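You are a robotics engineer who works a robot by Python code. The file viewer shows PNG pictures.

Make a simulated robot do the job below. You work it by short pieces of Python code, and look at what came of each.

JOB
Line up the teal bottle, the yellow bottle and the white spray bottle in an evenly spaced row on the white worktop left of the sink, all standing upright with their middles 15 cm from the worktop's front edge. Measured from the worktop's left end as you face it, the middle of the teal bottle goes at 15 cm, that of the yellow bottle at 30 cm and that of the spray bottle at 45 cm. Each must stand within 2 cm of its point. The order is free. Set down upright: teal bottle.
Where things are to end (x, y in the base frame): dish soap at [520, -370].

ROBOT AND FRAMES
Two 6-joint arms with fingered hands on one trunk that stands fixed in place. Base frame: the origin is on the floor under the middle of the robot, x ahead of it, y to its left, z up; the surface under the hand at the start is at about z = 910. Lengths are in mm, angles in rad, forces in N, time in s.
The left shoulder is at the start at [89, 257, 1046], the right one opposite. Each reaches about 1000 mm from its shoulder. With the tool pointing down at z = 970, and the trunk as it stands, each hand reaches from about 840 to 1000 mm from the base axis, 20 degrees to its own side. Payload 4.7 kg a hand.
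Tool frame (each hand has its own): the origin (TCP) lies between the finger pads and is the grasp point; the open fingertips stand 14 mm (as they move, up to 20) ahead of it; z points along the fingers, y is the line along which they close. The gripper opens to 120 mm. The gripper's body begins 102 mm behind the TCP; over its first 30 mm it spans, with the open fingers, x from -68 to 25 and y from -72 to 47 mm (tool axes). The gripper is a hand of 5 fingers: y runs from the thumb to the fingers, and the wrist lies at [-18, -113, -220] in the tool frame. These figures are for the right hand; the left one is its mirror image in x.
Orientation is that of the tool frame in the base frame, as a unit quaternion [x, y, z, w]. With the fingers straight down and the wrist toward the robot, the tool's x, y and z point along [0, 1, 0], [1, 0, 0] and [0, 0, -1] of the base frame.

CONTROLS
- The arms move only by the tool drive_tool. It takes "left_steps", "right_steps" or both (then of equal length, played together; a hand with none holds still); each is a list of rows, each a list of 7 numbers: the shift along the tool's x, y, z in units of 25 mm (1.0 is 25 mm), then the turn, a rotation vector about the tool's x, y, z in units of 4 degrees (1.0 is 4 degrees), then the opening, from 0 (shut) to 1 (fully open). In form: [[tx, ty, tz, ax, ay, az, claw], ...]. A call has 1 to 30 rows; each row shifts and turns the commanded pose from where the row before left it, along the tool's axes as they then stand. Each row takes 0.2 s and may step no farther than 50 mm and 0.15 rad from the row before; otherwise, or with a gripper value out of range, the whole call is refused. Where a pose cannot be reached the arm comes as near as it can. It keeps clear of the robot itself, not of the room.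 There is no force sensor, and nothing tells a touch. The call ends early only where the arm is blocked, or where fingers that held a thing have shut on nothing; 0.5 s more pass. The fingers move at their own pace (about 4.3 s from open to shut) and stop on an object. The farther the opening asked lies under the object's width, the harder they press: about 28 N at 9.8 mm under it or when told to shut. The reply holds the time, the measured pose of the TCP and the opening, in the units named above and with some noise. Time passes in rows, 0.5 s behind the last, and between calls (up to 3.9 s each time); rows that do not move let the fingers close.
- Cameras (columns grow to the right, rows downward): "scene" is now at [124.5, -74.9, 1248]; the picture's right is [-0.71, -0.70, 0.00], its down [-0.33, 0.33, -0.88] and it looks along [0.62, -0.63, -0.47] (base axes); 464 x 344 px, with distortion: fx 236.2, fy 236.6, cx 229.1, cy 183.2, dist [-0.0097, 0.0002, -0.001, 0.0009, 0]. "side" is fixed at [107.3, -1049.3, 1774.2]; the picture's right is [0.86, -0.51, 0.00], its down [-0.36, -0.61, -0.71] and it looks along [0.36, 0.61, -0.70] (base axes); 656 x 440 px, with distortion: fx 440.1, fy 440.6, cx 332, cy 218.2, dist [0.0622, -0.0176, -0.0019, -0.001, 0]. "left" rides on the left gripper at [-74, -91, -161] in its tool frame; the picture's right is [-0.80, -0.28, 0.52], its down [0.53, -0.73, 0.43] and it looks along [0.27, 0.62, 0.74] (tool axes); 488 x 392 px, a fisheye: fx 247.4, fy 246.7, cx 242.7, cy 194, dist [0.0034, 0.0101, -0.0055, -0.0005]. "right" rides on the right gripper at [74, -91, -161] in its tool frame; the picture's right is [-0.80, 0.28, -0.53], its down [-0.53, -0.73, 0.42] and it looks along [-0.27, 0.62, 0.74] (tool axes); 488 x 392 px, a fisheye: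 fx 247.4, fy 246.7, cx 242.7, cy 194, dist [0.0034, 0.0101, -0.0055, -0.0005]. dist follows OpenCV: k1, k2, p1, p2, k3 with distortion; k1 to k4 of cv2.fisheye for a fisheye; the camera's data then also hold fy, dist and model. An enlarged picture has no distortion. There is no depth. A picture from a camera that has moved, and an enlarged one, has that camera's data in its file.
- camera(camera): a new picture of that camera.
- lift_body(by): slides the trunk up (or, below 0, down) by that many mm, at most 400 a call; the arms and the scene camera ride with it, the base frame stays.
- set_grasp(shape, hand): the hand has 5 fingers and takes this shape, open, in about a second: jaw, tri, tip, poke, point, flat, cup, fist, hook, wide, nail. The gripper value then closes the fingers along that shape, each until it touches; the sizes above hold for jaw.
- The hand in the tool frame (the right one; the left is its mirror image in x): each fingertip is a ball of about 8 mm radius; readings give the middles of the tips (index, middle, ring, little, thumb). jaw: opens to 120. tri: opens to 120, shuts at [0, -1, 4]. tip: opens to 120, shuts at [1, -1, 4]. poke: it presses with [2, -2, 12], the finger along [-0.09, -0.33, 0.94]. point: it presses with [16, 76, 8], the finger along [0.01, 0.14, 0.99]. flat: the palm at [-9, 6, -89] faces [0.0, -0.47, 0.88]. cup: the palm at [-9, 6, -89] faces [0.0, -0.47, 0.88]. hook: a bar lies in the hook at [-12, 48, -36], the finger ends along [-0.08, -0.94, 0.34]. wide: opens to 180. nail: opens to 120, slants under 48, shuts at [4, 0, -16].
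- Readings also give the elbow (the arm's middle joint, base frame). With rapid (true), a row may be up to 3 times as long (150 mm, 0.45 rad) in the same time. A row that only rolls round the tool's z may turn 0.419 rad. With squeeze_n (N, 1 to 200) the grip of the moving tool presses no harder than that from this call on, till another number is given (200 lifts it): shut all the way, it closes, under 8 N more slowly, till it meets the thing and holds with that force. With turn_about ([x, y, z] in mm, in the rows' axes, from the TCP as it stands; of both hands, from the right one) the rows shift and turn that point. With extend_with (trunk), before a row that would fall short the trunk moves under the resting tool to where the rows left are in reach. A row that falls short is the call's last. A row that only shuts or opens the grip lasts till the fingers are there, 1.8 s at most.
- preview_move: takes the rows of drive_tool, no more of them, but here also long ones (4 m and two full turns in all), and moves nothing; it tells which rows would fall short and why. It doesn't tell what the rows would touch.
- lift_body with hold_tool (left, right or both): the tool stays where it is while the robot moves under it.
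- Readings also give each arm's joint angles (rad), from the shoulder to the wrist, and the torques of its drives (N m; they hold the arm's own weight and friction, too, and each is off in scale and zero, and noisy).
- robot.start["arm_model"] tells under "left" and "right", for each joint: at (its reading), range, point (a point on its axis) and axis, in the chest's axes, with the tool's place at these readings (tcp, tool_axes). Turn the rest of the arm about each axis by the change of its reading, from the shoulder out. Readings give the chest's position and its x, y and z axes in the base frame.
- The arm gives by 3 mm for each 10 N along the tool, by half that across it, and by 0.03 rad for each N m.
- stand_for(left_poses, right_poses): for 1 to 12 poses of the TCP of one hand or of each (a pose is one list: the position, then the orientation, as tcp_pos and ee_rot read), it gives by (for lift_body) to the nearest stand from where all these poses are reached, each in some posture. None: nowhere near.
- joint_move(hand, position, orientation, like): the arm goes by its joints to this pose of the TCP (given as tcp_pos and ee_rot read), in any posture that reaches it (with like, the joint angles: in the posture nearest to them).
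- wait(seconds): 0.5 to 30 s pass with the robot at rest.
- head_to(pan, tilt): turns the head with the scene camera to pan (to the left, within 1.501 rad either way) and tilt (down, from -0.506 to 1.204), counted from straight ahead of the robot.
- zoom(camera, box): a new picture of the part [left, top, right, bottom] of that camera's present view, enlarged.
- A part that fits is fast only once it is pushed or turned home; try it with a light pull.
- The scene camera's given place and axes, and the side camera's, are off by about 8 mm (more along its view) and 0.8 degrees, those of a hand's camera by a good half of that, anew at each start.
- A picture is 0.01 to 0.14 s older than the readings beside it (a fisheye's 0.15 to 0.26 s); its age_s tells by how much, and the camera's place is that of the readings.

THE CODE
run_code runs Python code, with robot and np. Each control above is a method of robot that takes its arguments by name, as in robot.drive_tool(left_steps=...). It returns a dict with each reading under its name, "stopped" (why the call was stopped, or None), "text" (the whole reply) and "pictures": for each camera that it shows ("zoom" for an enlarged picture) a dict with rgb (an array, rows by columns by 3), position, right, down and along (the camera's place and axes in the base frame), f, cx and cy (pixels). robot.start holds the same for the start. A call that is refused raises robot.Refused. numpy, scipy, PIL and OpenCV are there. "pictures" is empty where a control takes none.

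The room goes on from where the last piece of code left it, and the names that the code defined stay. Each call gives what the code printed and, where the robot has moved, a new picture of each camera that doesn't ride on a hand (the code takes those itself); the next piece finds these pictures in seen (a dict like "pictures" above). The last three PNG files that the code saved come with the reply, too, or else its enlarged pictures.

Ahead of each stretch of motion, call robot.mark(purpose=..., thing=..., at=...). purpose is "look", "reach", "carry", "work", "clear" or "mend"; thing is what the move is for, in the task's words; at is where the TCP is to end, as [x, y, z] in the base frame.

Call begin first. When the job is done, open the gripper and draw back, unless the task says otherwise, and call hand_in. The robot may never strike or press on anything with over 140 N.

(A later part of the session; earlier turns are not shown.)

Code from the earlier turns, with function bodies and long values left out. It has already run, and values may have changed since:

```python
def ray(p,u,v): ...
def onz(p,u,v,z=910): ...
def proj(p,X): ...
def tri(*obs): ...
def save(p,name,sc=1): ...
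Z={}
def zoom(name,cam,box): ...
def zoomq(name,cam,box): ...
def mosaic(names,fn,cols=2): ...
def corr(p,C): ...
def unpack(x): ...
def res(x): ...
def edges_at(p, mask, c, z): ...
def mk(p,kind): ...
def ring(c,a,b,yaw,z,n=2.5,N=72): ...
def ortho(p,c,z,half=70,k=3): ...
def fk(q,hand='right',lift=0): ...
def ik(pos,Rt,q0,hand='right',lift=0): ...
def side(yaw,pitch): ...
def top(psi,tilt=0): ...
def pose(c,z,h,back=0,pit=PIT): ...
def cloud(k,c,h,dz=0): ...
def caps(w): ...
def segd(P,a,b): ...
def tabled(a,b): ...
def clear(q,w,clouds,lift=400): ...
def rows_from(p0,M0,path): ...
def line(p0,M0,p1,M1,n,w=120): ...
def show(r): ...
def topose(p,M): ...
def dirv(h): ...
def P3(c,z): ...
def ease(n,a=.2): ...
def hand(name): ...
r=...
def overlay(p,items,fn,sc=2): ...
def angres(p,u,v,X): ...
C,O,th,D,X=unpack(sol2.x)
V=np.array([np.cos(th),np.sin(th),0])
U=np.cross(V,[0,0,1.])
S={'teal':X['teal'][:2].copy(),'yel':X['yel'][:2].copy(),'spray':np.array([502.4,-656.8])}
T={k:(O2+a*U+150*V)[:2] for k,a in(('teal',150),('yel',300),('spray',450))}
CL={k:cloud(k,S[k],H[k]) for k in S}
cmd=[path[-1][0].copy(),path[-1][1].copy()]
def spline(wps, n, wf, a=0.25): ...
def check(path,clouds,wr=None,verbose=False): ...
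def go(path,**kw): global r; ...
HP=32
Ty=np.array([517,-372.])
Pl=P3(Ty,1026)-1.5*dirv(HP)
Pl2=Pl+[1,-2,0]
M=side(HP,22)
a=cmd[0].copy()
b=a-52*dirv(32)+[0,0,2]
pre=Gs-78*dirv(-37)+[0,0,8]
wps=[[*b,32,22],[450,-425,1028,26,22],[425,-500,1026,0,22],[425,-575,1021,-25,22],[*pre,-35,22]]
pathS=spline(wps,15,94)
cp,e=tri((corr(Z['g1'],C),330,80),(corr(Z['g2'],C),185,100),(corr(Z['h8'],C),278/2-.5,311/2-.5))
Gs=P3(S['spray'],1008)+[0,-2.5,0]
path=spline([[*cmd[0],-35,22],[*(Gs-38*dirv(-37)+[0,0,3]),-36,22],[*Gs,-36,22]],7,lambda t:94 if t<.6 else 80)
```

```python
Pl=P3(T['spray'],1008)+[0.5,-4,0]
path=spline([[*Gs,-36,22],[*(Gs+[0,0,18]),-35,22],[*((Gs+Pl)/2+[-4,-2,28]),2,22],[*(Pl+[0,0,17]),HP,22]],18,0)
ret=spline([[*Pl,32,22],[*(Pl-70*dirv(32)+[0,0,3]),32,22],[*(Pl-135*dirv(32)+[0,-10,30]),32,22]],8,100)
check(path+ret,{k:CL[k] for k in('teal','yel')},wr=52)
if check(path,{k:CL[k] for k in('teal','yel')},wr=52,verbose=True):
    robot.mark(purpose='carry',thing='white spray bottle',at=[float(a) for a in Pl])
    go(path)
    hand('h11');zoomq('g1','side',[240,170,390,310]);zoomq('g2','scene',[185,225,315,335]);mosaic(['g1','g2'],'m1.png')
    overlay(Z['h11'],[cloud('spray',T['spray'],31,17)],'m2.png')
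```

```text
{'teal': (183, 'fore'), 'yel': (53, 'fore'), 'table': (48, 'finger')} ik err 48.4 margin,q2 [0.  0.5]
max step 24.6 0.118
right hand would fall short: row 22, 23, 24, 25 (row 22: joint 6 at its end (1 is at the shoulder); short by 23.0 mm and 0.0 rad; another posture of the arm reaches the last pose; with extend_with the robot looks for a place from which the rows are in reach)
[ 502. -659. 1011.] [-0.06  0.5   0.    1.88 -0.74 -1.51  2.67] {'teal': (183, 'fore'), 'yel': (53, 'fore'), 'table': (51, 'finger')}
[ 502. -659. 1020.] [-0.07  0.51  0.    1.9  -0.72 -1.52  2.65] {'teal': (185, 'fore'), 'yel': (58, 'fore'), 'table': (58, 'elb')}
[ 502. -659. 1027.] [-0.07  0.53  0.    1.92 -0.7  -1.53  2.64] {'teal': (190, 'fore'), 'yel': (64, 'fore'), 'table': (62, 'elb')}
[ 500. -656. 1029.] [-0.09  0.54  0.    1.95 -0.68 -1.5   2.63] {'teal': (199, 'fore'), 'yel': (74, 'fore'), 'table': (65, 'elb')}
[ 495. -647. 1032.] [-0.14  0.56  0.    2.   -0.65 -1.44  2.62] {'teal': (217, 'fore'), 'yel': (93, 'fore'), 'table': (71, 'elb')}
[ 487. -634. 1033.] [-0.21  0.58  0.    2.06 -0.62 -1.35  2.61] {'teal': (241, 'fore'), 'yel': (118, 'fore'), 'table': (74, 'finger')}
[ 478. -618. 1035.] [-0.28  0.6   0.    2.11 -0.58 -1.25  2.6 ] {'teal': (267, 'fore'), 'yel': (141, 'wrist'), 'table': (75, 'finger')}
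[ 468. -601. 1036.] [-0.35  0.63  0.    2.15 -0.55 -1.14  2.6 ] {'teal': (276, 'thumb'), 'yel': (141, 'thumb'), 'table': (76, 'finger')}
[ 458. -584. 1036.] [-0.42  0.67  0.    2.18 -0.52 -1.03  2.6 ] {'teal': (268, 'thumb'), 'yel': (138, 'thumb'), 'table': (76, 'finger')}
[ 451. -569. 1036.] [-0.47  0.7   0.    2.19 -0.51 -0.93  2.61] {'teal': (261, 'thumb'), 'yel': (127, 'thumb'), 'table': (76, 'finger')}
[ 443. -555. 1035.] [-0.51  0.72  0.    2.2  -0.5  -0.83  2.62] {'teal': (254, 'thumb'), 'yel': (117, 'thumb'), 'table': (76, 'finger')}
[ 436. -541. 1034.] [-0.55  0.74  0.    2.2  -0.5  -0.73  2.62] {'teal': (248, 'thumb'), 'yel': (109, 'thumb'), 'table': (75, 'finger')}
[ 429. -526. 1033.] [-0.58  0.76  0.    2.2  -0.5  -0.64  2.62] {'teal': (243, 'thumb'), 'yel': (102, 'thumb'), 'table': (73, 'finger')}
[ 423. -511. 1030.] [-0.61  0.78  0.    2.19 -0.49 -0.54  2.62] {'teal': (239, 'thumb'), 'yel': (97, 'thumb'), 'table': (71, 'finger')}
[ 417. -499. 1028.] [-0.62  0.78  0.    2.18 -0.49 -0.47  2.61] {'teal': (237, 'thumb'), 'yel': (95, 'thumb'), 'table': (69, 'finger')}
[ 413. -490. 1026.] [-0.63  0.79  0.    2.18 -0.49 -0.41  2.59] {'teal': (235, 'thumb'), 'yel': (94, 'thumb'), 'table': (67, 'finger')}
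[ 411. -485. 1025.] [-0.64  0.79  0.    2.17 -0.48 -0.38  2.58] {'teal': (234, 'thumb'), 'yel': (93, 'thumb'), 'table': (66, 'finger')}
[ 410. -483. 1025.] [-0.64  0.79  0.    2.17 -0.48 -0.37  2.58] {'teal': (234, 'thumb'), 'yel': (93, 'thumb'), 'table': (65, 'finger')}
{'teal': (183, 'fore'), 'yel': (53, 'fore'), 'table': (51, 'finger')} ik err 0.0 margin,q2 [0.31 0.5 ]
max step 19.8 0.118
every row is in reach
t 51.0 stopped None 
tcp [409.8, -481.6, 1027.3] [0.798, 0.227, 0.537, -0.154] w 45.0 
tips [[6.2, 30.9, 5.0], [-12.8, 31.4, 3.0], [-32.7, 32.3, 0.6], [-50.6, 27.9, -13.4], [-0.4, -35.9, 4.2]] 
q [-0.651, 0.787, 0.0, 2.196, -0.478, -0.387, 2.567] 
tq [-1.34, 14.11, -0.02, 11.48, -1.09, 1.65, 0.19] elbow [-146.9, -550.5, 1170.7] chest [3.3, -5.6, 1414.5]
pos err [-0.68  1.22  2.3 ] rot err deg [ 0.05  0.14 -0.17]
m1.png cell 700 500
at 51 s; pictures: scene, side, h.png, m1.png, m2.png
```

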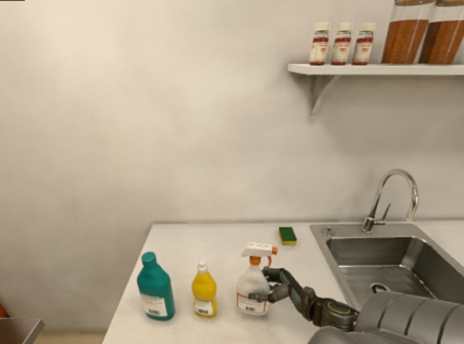

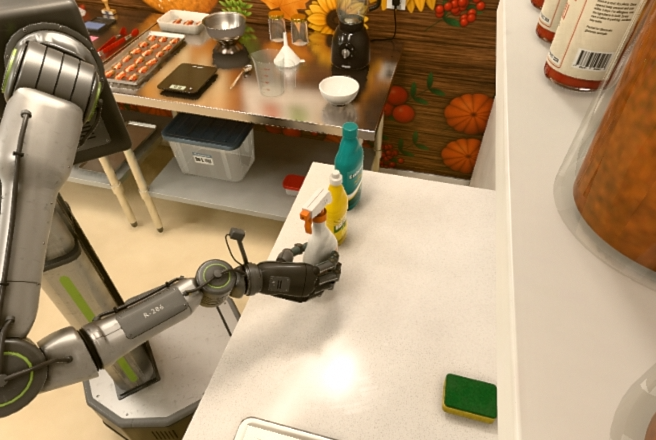

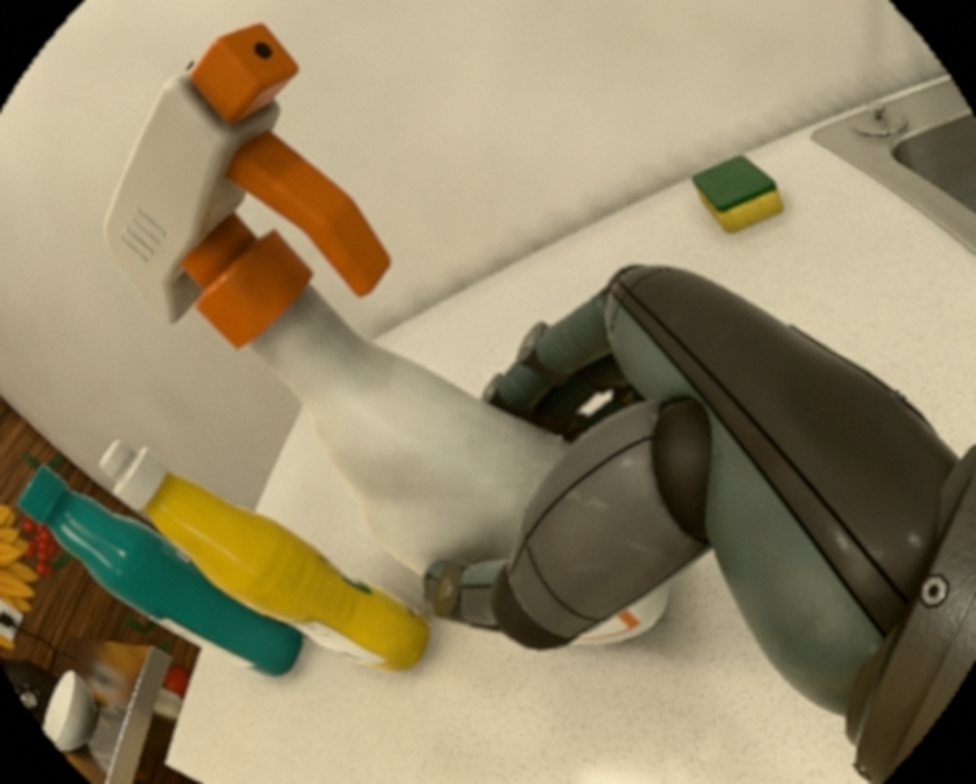

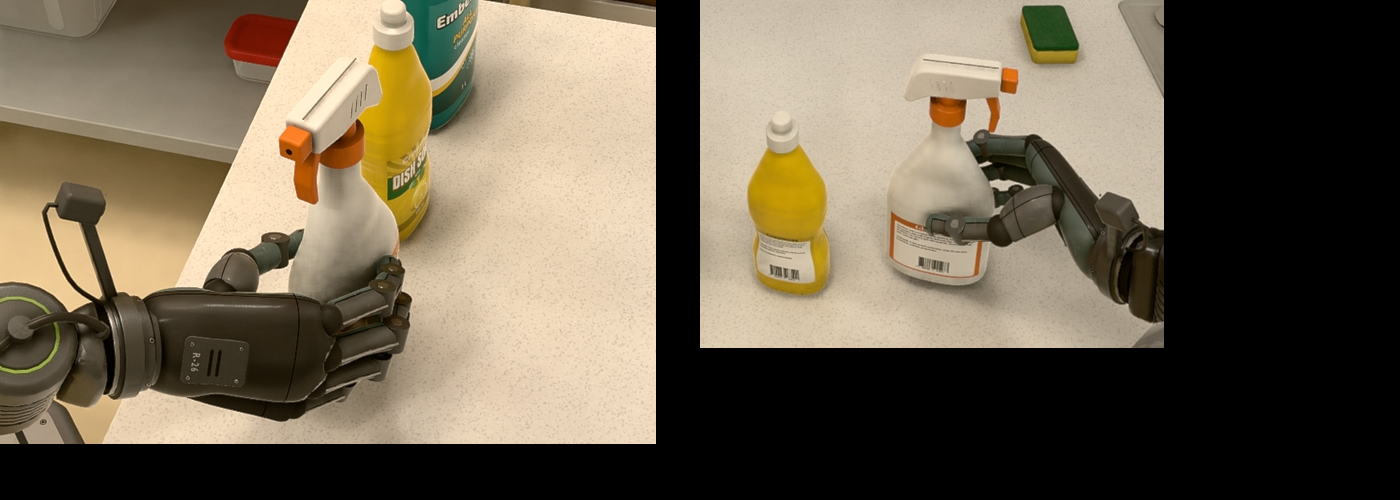

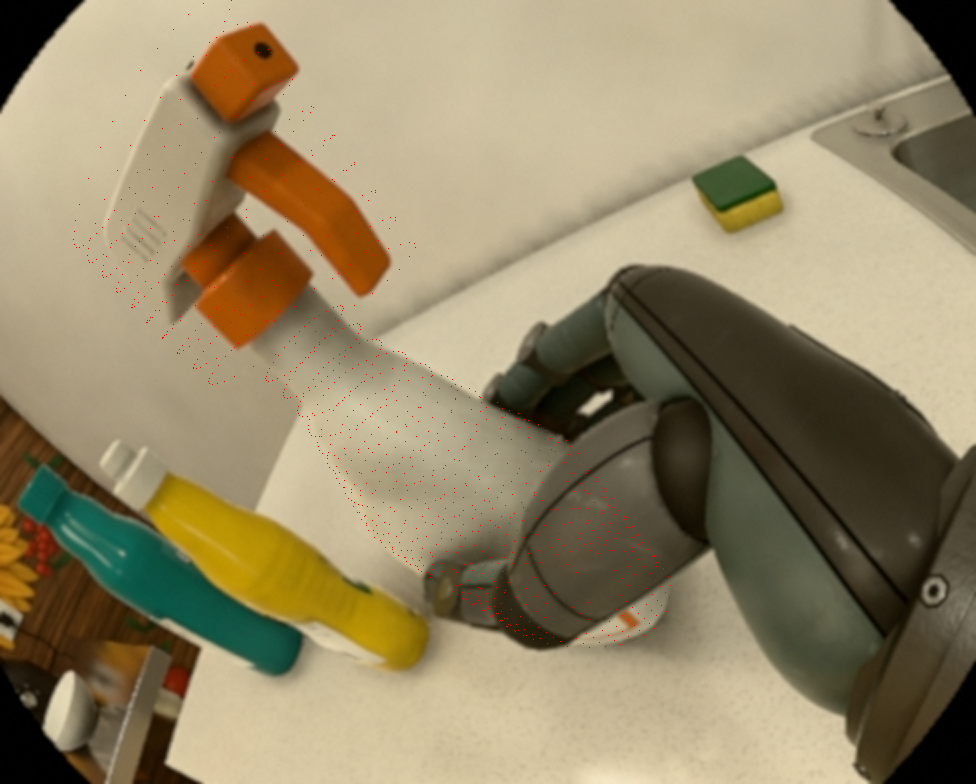

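```python
print('noz',tri((corr(Z['g1'],C),289,152),(corr(Z['g2'],C),318,82),(corr(Z['h11'],C),262/2-.5,50/2-.5)))
print('collar',tri((corr(Z['g1'],C),340,137),(corr(Z['g2'],C),247.5,109),(corr(Z['h11'],C),252/2-.5,286/2-.5)),T['spray'])
CL['spray']=cloud('spray',T['spray'],31)
Pl2=Pl+[0,0,-1]
down=[(Pl2+(cmd[0]-Pl2)*f,side(32,22),0) for f in(.72,.42,.18,.06,0)]
for wps in ([[*Pl2,32,22],[*(Pl2-35*dirv(32)+[0,0,5]),28,27],[*(Pl2-75*dirv(32)+[0,0,18]),20,33],[*(Pl2-135*dirv(32)+[0,0,35]),3,38]],
            [[*Pl2,32,22],[*(Pl2-35*dirv(32)+[0,0,5]),26,24],[*(Pl2-75*dirv(32)+[0,0,12]),14,28],[*(Pl2-135*dirv(32)+[0,0,25]),-5,32]],
            [[*Pl2,32,22],[*(Pl2-35*dirv(32)+[0,0,5]),31,29],[*(Pl2-75*dirv(32)+[0,0,12]),25,36],[*(Pl2-135*dirv(32)+[0,0,20]),10,42]]):
    ret=spline(wps,10,100);check(down+ret,CL,wr=100,verbose=True)
```

```text
noz (array([ 360.2 , -510.83, 1184.18]), [0.8, 1.2, 0.8])
collar (array([ 410.24, -478.95, 1142.91]), [2.6, 2.5, 0.7]) [ 409.98 -478.82]
[ 410. -483. 1020.] [-0.64  0.78  0.    2.16 -0.48 -0.36  2.57] {'teal': (232, 'thumb'), 'yel': (95, 'thumb'), 'spray': (15, 'thumb'), 'table': (60, 'finger')}
[ 410. -483. 1015.] [-0.63  0.76  0.    2.14 -0.48 -0.35  2.56] {'teal': (232, 'thumb'), 'yel': (95, 'thumb'), 'spray': (14, 'thumb'), 'table': (55, 'finger')}
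[ 410. -483. 1010.] [-0.63  0.75  0.    2.13 -0.48 -0.33  2.55] {'teal': (232, 'thumb'), 'yel': (95, 'thumb'), 'spray': (15, 'thumb'), 'table': (51, 'finger')}
[ 410. -483. 1008.] [-0.63  0.75  0.    2.13 -0.48 -0.33  2.55] {'teal': (232, 'thumb'), 'yel': (95, 'thumb'), 'spray': (14, 'thumb'), 'table': (49, 'finger')}
[ 410. -483. 1007.] [-0.63  0.74  0.    2.13 -0.49 -0.33  2.55] {'teal': (232, 'thumb'), 'yel': (95, 'thumb'), 'spray': (14, 'thumb'), 'table': (47, 'finger')}
[ 407. -485. 1007.] [-0.64  0.75  0.    2.13 -0.49 -0.34  2.55] {'teal': (236, 'thumb'), 'yel': (99, 'thumb'), 'spray': (15, 'thumb'), 'table': (48, 'finger')}
[ 397. -491. 1009.] [-0.67  0.78  0.    2.16 -0.49 -0.38  2.56] {'teal': (247, 'thumb'), 'yel': (109, 'thumb'), 'spray': (14, 'thumb'), 'table': (51, 'finger')}
[ 380. -502. 1012.] [-0.71  0.81  0.    2.2  -0.49 -0.47  2.57] {'teal': (264, 'thumb'), 'yel': (126, 'thumb'), 'spray': (17, 'thumb'), 'table': (56, 'finger')}
[ 365. -511. 1018.] [-0.75  0.84  0.    2.26 -0.47 -0.58  2.57] {'teal': (279, 'thumb'), 'yel': (141, 'thumb'), 'spray': (20, 'thumb'), 'table': (64, 'finger')}
[ 350. -521. 1024.] [-0.78  0.87  0.    2.31 -0.45 -0.69  2.57] {'teal': (292, 'thumb'), 'yel': (155, 'thumb'), 'spray': (26, 'thumb'), 'table': (72, 'finger')}
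[ 335. -530. 1029.] [-0.81  0.88  0.    2.36 -0.45 -0.8   2.59] {'teal': (305, 'thumb'), 'yel': (168, 'thumb'), 'spray': (33, 'thumb'), 'table': (79, 'finger')}
[ 321. -539. 1034.] [-0.83  0.89  0.    2.4  -0.44 -0.91  2.6 ] {'teal': (318, 'thumb'), 'yel': (180, 'thumb'), 'spray': (42, 'thumb'), 'table': (85, 'finger')}
[ 307. -547. 1039.] [-0.84  0.88  0.    2.44 -0.43 -1.02  2.6 ] {'teal': (330, 'thumb'), 'yel': (192, 'thumb'), 'spray': (51, 'thumb'), 'table': (91, 'finger')}
[ 299. -553. 1041.] [-0.84  0.87  0.    2.47 -0.43 -1.09  2.61] {'teal': (337, 'thumb'), 'yel': (199, 'thumb'), 'spray': (56, 'thumb'), 'table': (94, 'finger')}
[ 296. -554. 1042.] [-0.84  0.87  0.    2.47 -0.43 -1.11  2.61] {'teal': (340, 'thumb'), 'yel': (201, 'thumb'), 'spray': (58, 'thumb'), 'table': (95, 'finger')}
{'teal': (232, 'thumb'), 'yel': (95, 'thumb'), 'spray': (14, 'thumb'), 'table': (47, 'finger')} ik err 0.0 margin,q2 [0.04 0.74]
max step 19.7 0.089
every row is in reach
[ 410. -483. 1020.] [-0.64  0.78  0.    2.16 -0.48 -0.36  2.57] {'teal': (232, 'thumb'), 'yel': (95, 'thumb'), 'spray': (15, 'thumb'), 'table': (60, 'finger')}
[ 410. -483. 1015.] [-0.63  0.76  0.    2.14 -0.48 -0.35  2.56] {'teal': (232, 'thumb'), 'yel': (95, 'thumb'), 'spray': (14, 'thumb'), 'table': (55, 'finger')}
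[ 410. -483. 1010.] [-0.63  0.75  0.    2.13 -0.48 -0.33  2.55] {'teal': (232, 'thumb'), 'yel': (95, 'thumb'), 'spray': (15, 'thumb'), 'table': (51, 'finger')}
[ 410. -483. 1008.] [-0.63  0.75  0.    2.13 -0.48 -0.33  2.55] {'teal': (232, 'thumb'), 'yel': (95, 'thumb'), 'spray': (14, 'thumb'), 'table': (49, 'finger')}
[ 410. -483. 1007.] [-0.63  0.74  0.    2.13 -0.49 -0.33  2.55] {'teal': (232, 'thumb'), 'yel': (95, 'thumb'), 'spray': (14, 'thumb'), 'table': (47, 'finger')}
[ 407. -485. 1008.] [-0.64  0.75  0.    2.13 -0.51 -0.34  2.57] {'teal': (236, 'thumb'), 'yel': (99, 'thumb'), 'spray': (15, 'thumb'), 'table': (48, 'finger')}
[ 396. -492. 1009.] [-0.67  0.76  0.    2.15 -0.55 -0.38  2.62] {'teal': (247, 'thumb'), 'yel': (109, 'thumb'), 'spray': (14, 'thumb'), 'table': (50, 'finger')}
[ 379. -502. 1012.] [-0.71  0.76  0.    2.19 -0.59 -0.46  2.67] {'teal': (263, 'thumb'), 'yel': (125, 'thumb'), 'spray': (16, 'thumb'), 'table': (54, 'finger')}
[ 364. -512. 1015.] [-0.74  0.75  0.    2.24 -0.58 -0.57  2.65] {'teal': (275, 'thumb'), 'yel': (138, 'thumb'), 'spray': (18, 'thumb'), 'table': (58, 'finger')}
[ 350. -520. 1018.] [-0.76  0.73  0.    2.29 -0.56 -0.7   2.62] {'teal': (287, 'thumb'), 'yel': (149, 'thumb'), 'spray': (21, 'thumb'), 'table': (63, 'finger')}
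[ 336. -529. 1022.] [-0.77  0.71  0.    2.34 -0.56 -0.81  2.61] {'teal': (299, 'thumb'), 'yel': (161, 'thumb'), 'spray': (26, 'thumb'), 'table': (67, 'finger')}
[ 322. -538. 1025.] [-0.78  0.69  0.    2.38 -0.56 -0.92  2.6 ] {'teal': (311, 'thumb'), 'yel': (173, 'thumb'), 'spray': (33, 'thumb'), 'table': (72, 'finger')}
[ 307. -547. 1029.] [-0.79  0.67  0.    2.41 -0.56 -1.03  2.6 ] {'teal': (323, 'thumb'), 'yel': (185, 'thumb'), 'spray': (41, 'thumb'), 'table': (76, 'finger')}
[ 299. -553. 1031.] [-0.79  0.66  0.    2.43 -0.56 -1.1   2.59] {'teal': (331, 'thumb'), 'yel': (192, 'thumb'), 'spray': (46, 'thumb'), 'table': (79, 'finger')}
[ 296. -554. 1032.] [-0.79  0.65  0.    2.44 -0.56 -1.12  2.59] {'teal': (333, 'thumb'), 'yel': (194, 'thumb'), 'spray': (48, 'thumb'), 'table': (80, 'finger')}
{'teal': (232, 'thumb'), 'yel': (95, 'thumb'), 'spray': (14, 'thumb'), 'table': (47, 'finger')} ik err 0.0 margin,q2 [0.07 0.65]
max step 20.0 0.099
every row is in reach
[ 410. -483. 1020.] [-0.64  0.78  0.    2.16 -0.48 -0.36  2.57] {'teal': (232, 'thumb'), 'yel': (95, 'thumb'), 'spray': (15, 'thumb'), 'table': (60, 'finger')}
[ 410. -483. 1015.] [-0.63  0.76  0.    2.14 -0.48 -0.35  2.56] {'teal': (232, 'thumb'), 'yel': (95, 'thumb'), 'spray': (14, 'thumb'), 'table': (55, 'finger')}
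[ 410. -483. 1010.] [-0.63  0.75  0.    2.13 -0.48 -0.33  2.55] {'teal': (232, 'thumb'), 'yel': (95, 'thumb'), 'spray': (15, 'thumb'), 'table': (51, 'finger')}
[ 410. -483. 1008.] [-0.63  0.75  0.    2.13 -0.48 -0.33  2.55] {'teal': (232, 'thumb'), 'yel': (95, 'thumb'), 'spray': (14, 'thumb'), 'table': (49, 'finger')}
[ 410. -483. 1007.] [-0.63  0.74  0.    2.13 -0.49 -0.33  2.55] {'teal': (232, 'thumb'), 'yel': (95, 'thumb'), 'spray': (14, 'thumb'), 'table': (47, 'finger')}
[ 407. -485. 1007.] [-0.64  0.76  0.    2.13 -0.48 -0.34  2.54] {'teal': (236, 'thumb'), 'yel': (99, 'thumb'), 'spray': (15, 'thumb'), 'table': (49, 'finger')}
[ 398. -491. 1009.] [-0.66  0.8   0.    2.16 -0.45 -0.37  2.53] {'teal': (247, 'thumb'), 'yel': (110, 'thumb'), 'spray': (15, 'thumb'), 'table': (52, 'finger')}
[ 382. -501. 1012.] [-0.71  0.86  0.    2.2  -0.43 -0.44  2.53] {'teal': (265, 'thumb'), 'yel': (128, 'thumb'), 'spray': (17, 'thumb'), 'table': (57, 'finger')}
[ 366. -510. 1015.] [-0.75  0.91  0.    2.24 -0.42 -0.52  2.54] {'teal': (281, 'thumb'), 'yel': (144, 'thumb'), 'spray': (22, 'thumb'), 'table': (63, 'finger')}
[ 351. -520. 1018.] [-0.79  0.94  0.    2.29 -0.4  -0.63  2.54] {'teal': (296, 'thumb'), 'yel': (158, 'thumb'), 'spray': (28, 'thumb'), 'table': (69, 'finger')}
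[ 336. -529. 1021.] [-0.82  0.96  0.    2.33 -0.4  -0.72  2.56] {'teal': (310, 'thumb'), 'yel': (173, 'thumb'), 'spray': (37, 'thumb'), 'table': (73, 'finger')}
[ 322. -538. 1023.] [-0.85  0.97  0.    2.37 -0.39 -0.82  2.57] {'teal': (324, 'thumb'), 'yel': (186, 'thumb'), 'spray': (46, 'thumb'), 'table': (77, 'finger')}
[ 307. -547. 1025.] [-0.87  0.97  0.    2.4  -0.39 -0.92  2.58] {'teal': (336, 'thumb'), 'yel': (198, 'thumb'), 'spray': (56, 'thumb'), 'table': (80, 'finger')}
[ 299. -553. 1027.] [-0.87  0.96  0.    2.42 -0.38 -0.98  2.59] {'teal': (344, 'thumb'), 'yel': (206, 'thumb'), 'spray': (61, 'thumb'), 'table': (82, 'finger')}
[ 296. -554. 1027.] [-0.88  0.96  0.    2.43 -0.38 -1.    2.59] {'teal': (346, 'thumb'), 'yel': (208, 'thumb'), 'spray': (63, 'thumb'), 'table': (82, 'finger')}
{'teal': (232, 'thumb'), 'yel': (95, 'thumb'), 'spray': (14, 'thumb'), 'table': (47, 'finger')} ik err 0.0 margin,q2 [0.09 0.74]
max step 18.8 0.084
every row is in reach
at 51 s; pictures: scene, side
```

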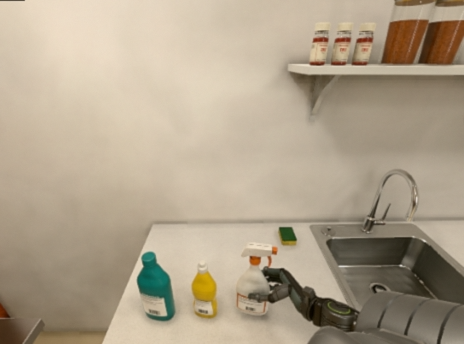

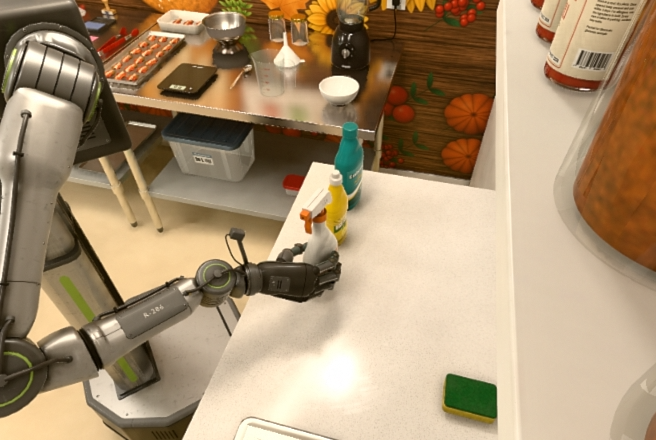

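```python
go(down)
hand('h12');zoomq('g1','side',[240,170,390,310]);zoomq('g2','scene',[185,225,315,335]);mosaic(['g1','g2'],'m1.png')
wps=[[*Pl2,32,22],[*(Pl2-35*dirv(32)+[0,0,5]),31,29],[*(Pl2-75*dirv(32)+[0,0,12]),25,36],[295,-565,1030,10,41],[275,-620,1045,-2,43]]
ret=spline(wps,11,120);check(ret,CL,wr=100,verbose=True)
nz=np.array([360.2,-510.8,1168.9]);print(proj(corr(Z['g1'],C),nz),proj(corr(Z['g2'],C),nz),(proj(corr(Z['h12'],C),nz)+.5)*2)
```

```text
t 52.2 stopped None 
tcp [407.8, -481.8, 1011.6] [0.797, 0.229, 0.537, -0.155] w 45.1 
tips [[7.1, 30.9, 4.7], [-12.8, 31.4, 3.0], [-32.7, 32.3, 0.6], [-50.6, 27.9, -13.4], [1.1, -36.5, 4.3]] 
q [-0.642, 0.744, 0.0, 2.154, -0.49, -0.342, 2.546] 
tq [-2.58, 13.65, 0.13, 9.89, -0.95, 1.3, 0.22] elbow [-149.4, -539.2, 1158.3] chest [3.2, -5.2, 1414.6]
pos err [-2.68  1.02  4.6 ] rot err deg [0.03 0.07 0.11]
m1.png cell 700 500
[ 407. -485. 1008.] [-0.64  0.76  0.    2.13 -0.47 -0.34  2.54] {'teal': (237, 'thumb'), 'yel': (99, 'thumb'), 'spray': (15, 'thumb'), 'table': (49, 'finger')}
[ 395. -493. 1010.] [-0.67  0.81  0.    2.16 -0.45 -0.38  2.53] {'teal': (250, 'thumb'), 'yel': (113, 'thumb'), 'spray': (15, 'thumb'), 'table': (53, 'finger')}
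[ 376. -504. 1013.] [-0.73  0.88  0.    2.21 -0.43 -0.46  2.53] {'teal': (271, 'thumb'), 'yel': (134, 'thumb'), 'spray': (19, 'thumb'), 'table': (59, 'finger')}
[ 355. -517. 1017.] [-0.78  0.93  0.    2.28 -0.4  -0.6   2.53] {'teal': (292, 'thumb'), 'yel': (154, 'thumb'), 'spray': (26, 'thumb'), 'table': (67, 'finger')}
[ 335. -530. 1021.] [-0.83  0.96  0.    2.33 -0.41 -0.72  2.57] {'teal': (311, 'thumb'), 'yel': (174, 'thumb'), 'spray': (37, 'thumb'), 'table': (74, 'finger')}
[ 315. -545. 1025.] [-0.87  0.98  0.    2.37 -0.42 -0.83  2.62] {'teal': (331, 'thumb'), 'yel': (193, 'thumb'), 'spray': (51, 'thumb'), 'table': (79, 'finger')}
[ 298. -561. 1029.] [-0.9   1.    0.    2.4  -0.42 -0.95  2.67] {'teal': (349, 'thumb'), 'yel': (210, 'thumb'), 'spray': (63, 'thumb'), 'table': (83, 'finger')}
[ 287. -580. 1034.] [-0.91  1.04  0.    2.41 -0.4  -1.05  2.73] {'teal': (365, 'thumb'), 'yel': (225, 'thumb'), 'spray': (73, 'thumb'), 'table': (89, 'finger')}
[ 279. -601. 1040.] [-0.93  1.1   0.    2.42 -0.37 -1.13  2.82] {'teal': (380, 'thumb'), 'yel': (240, 'thumb'), 'spray': (85, 'thumb'), 'table': (95, 'finger')}
[ 276. -615. 1044.] [-0.94  1.15  0.    2.41 -0.35 -1.17  2.88] {'teal': (390, 'thumb'), 'yel': (249, 'thumb'), 'spray': (92, 'thumb'), 'table': (99, 'finger')}
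[ 275. -620. 1045.] [-0.94  1.16  0.    2.41 -0.34 -1.19  2.9 ] {'teal': (393, 'thumb'), 'yel': (252, 'thumb'), 'spray': (95, 'thumb'), 'table': (100, 'finger')}
{'teal': (237, 'thumb'), 'yel': (99, 'thumb'), 'spray': (15, 'thumb'), 'table': (49, 'finger')} ik err 0.0 margin,q2 [0.1  0.76]
max step 25.2 0.102
every row is in reach
[[289.58 171.14]] [[315.16  95.01]] [[260.41  46.07]]
at 52 s; pictures: scene, side, h.png, m1.png
```

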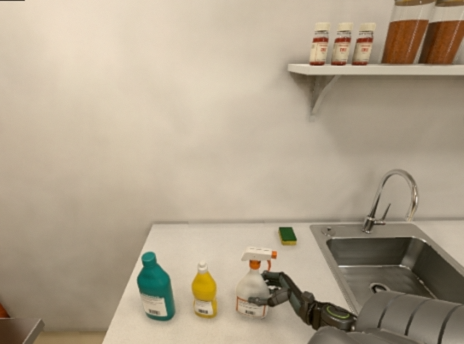

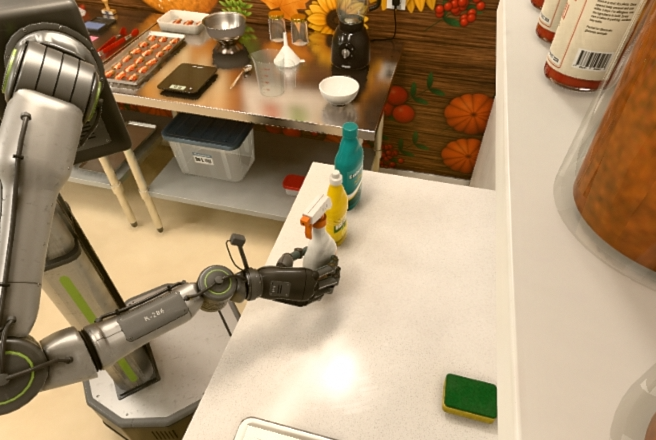

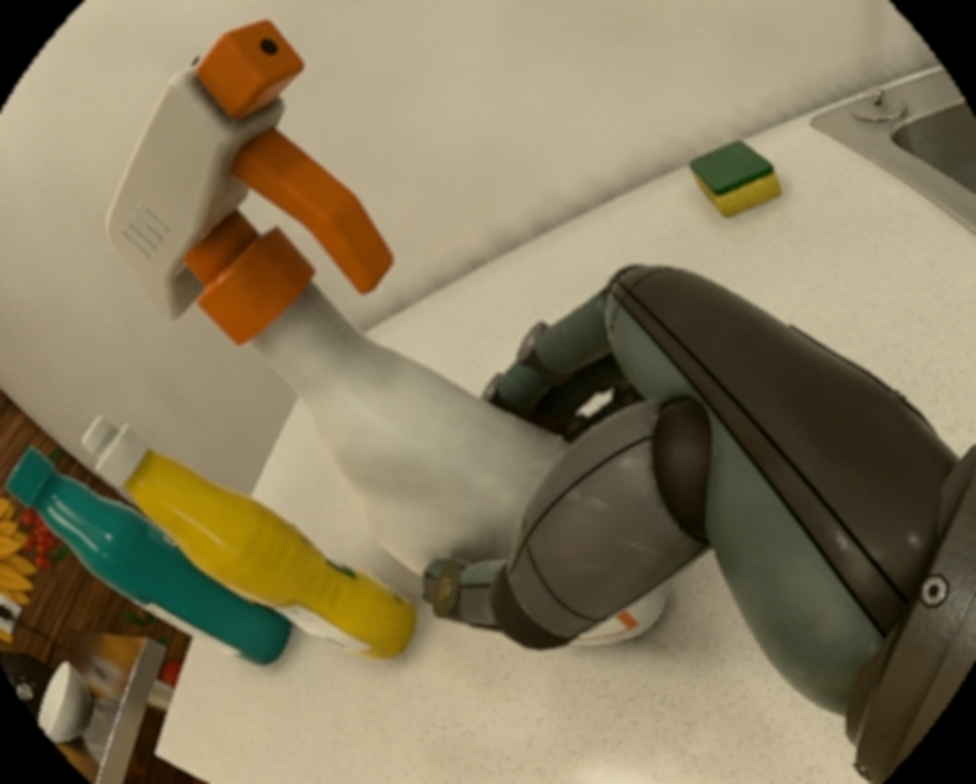

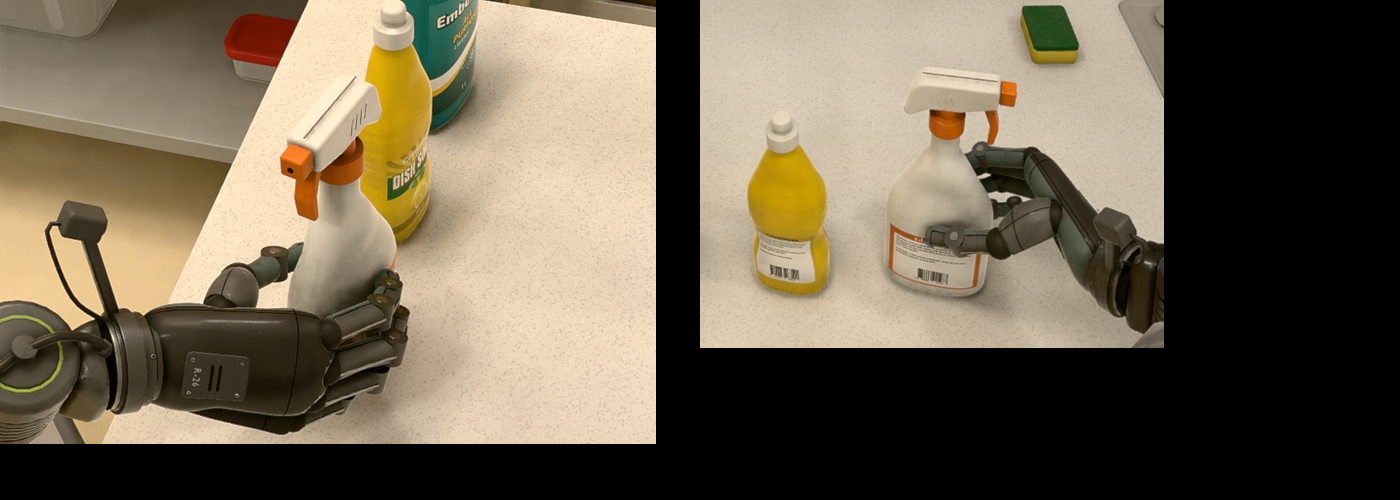

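```python
wps=[[*Pl2,32,22],[*(Pl2-35*dirv(32)+[0,0,5]),31,29],[*(Pl2-75*dirv(32)+[0,0,12]),25,36],[297,-565,1030,10,41],[280,-612,1042,-2,43]]
ret=spline(wps,11,120)
if check(ret,CL,wr=96):
    robot.mark(purpose='clear',thing='white spray bottle',at=[280,-612,1042])
    go([(Pl2,cmd[1],94)]+ret)
hand('h13');zoomq('f1','side',[270,110,410,300]);zoomq('f2','scene',[125,235,295,335]);mosaic(['f1','f2'],'m1.png')
zoomq('ft1','side',[315,112,385,185]);zoomq('fs1','side',[285,185,355,245]);zoomq('ft2','scene',[135,240,215,290]);zoomq('fs2','scene',[228,238,290,285]);mosaic(['ft1','fs1','ft2','fs2'],'m2.png')
```

```text
{'teal': (237, 'thumb'), 'yel': (99, 'thumb'), 'spray': (13, 'thumb'), 'table': (49, 'finger')} ik err 0.0 margin,q2 [0.09 0.76]
max step 24.2 0.1
every row is in reach
t 57.2 stopped None 
tcp [277.8, -611.2, 1043.8] [0.917, -0.016, 0.398, 0.006] w 115.3 
tips [[6.1, 67.5, 4.5], [-13.6, 68.1, 5.3], [-33.0, 69.3, 1.0], [-52.2, 67.2, -22.1], [0.0, -69.3, 2.4]] 
q [-0.916, 1.115, 0.0, 2.443, -0.339, -1.216, 2.831] 
tq [-5.69, 13.29, -0.12, 5.32, -1.69, -0.21, -0.14] elbow [-161.2, -621.2, 1321.9] chest [3.1, -3.2, 1413.3]
pos err [-2.2  0.8  1.8] rot err deg [0.1  0.07 0.04]
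m1.png cell 700 500
m2.png cell 700 500
at 57 s; pictures: scene, side, h.png, m1.png, m2.png
```

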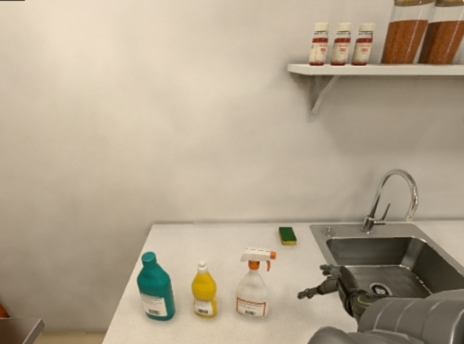

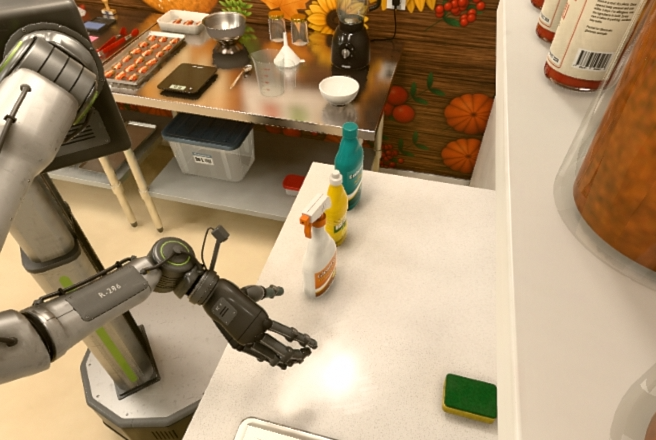

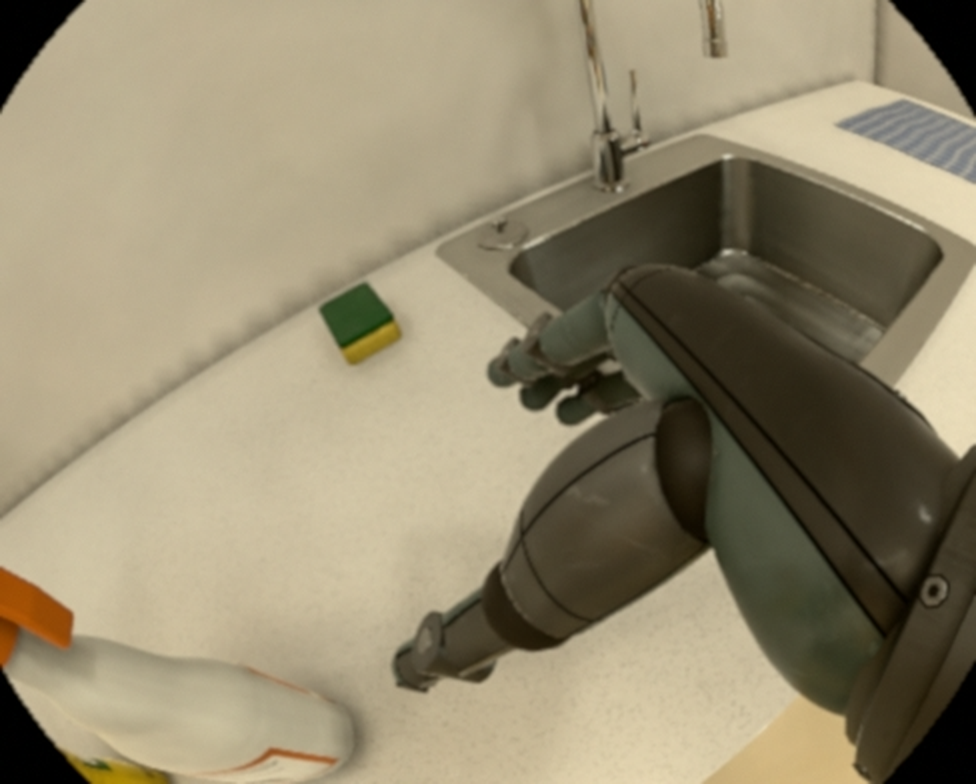

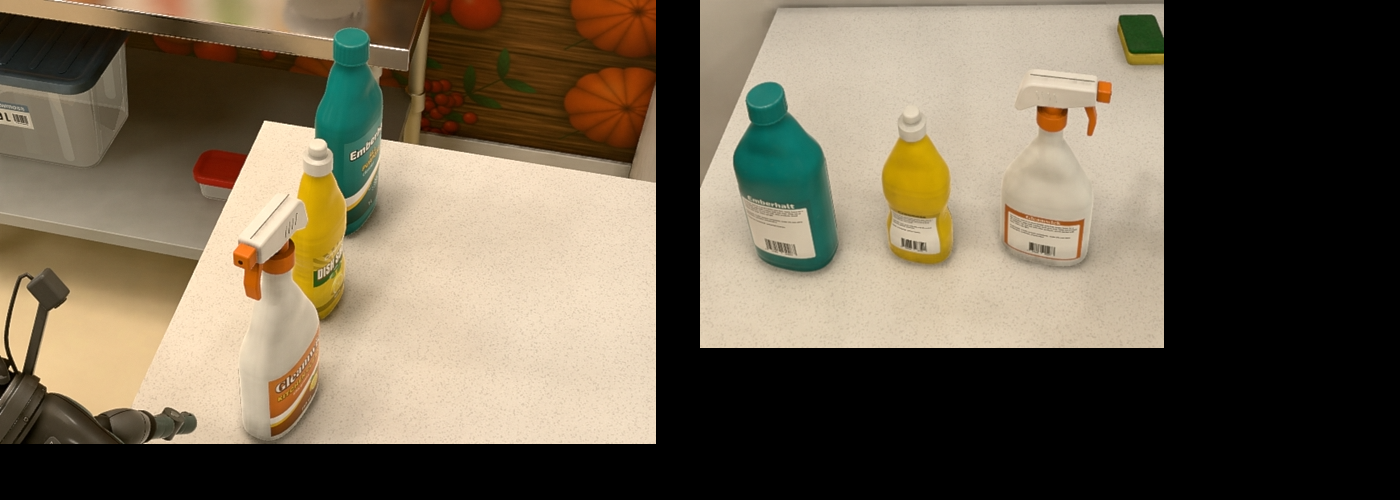

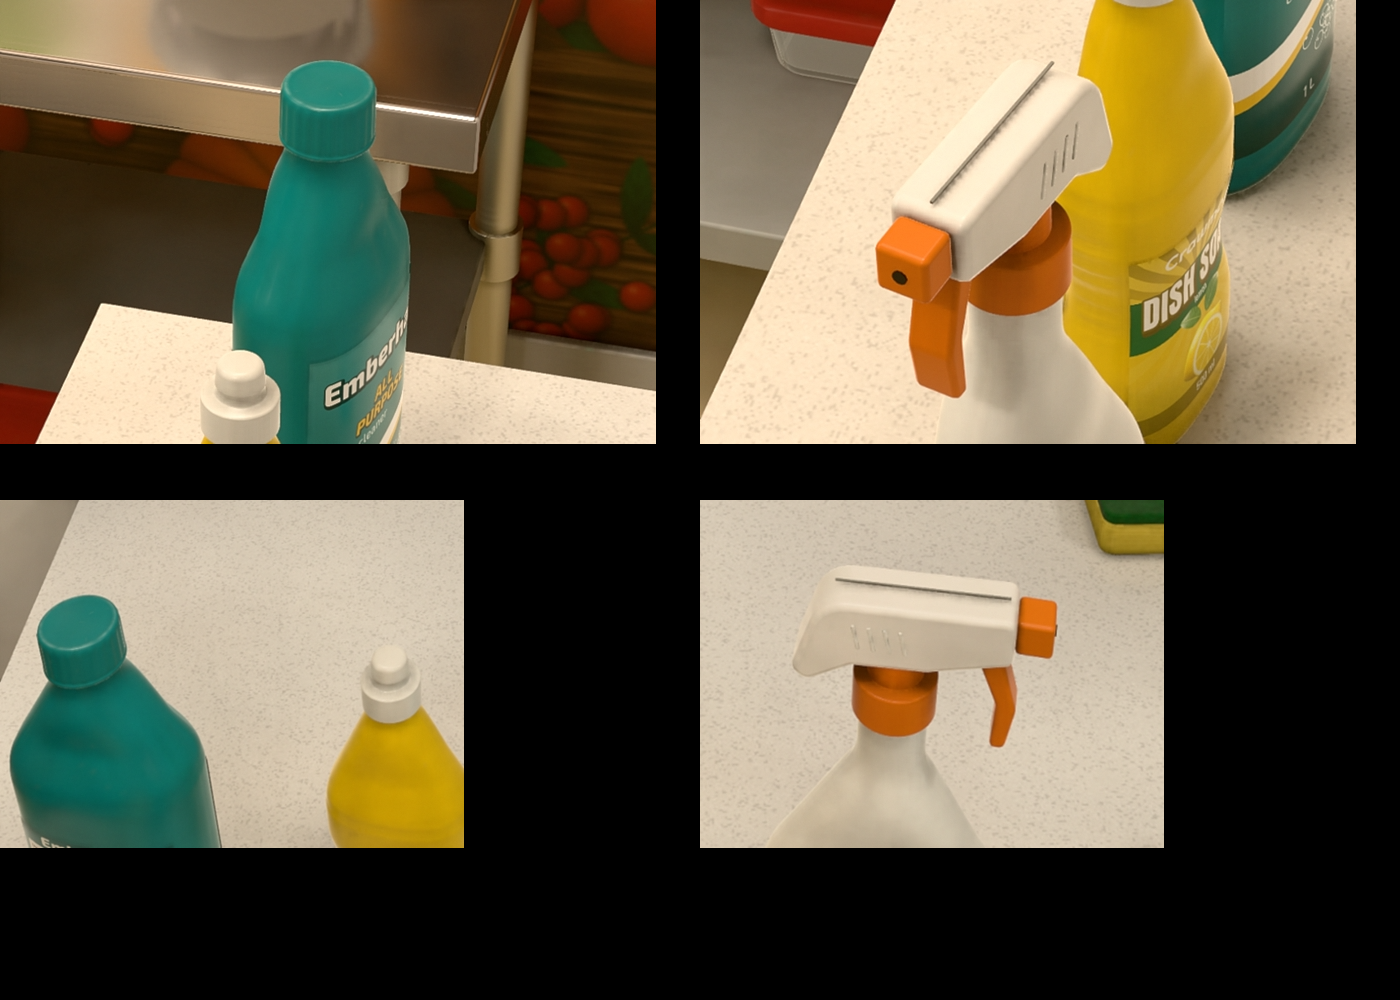

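```python
for k,o in {'teal':(('ft1',328,86),('ft2',78,122)),'yellow':(('ft1',240,364),('ft2',388,156)),'spray':(('fs1',318,255),('fs2',194,190))}.items():
    p,e=tri(*[(corr(Z[n],C),a,b) for n,a,b in o]);print(k,p,e,'from left end',round((p-O)@U,1),'from front edge',round((p-O)@V,1))
print('sponge corner now predicted at',proj(corr(Z['f2'],C),X['spFL']),proj(corr(Z['f2'],C),X['spBL']))
```

```text
teal [ 619.89 -266.14 1160.72] [0.2, 0.2] from left end 150.6 from front edge 148.3
yellow [ 515.52 -371.89 1134.3 ] [0.1, 0.1] from left end 299.2 from front edge 149.2
spray [ 410.76 -477.67 1125.34] [1.1, 1.1] from left end 448.1 from front edge 149.9
sponge corner now predicted at [[430.84  49.65]] [[419.48  15.08]]
at 57 s; pictures: none, as the robot has not moved
```

Request:
hand_in()

```text
Handed in.
```

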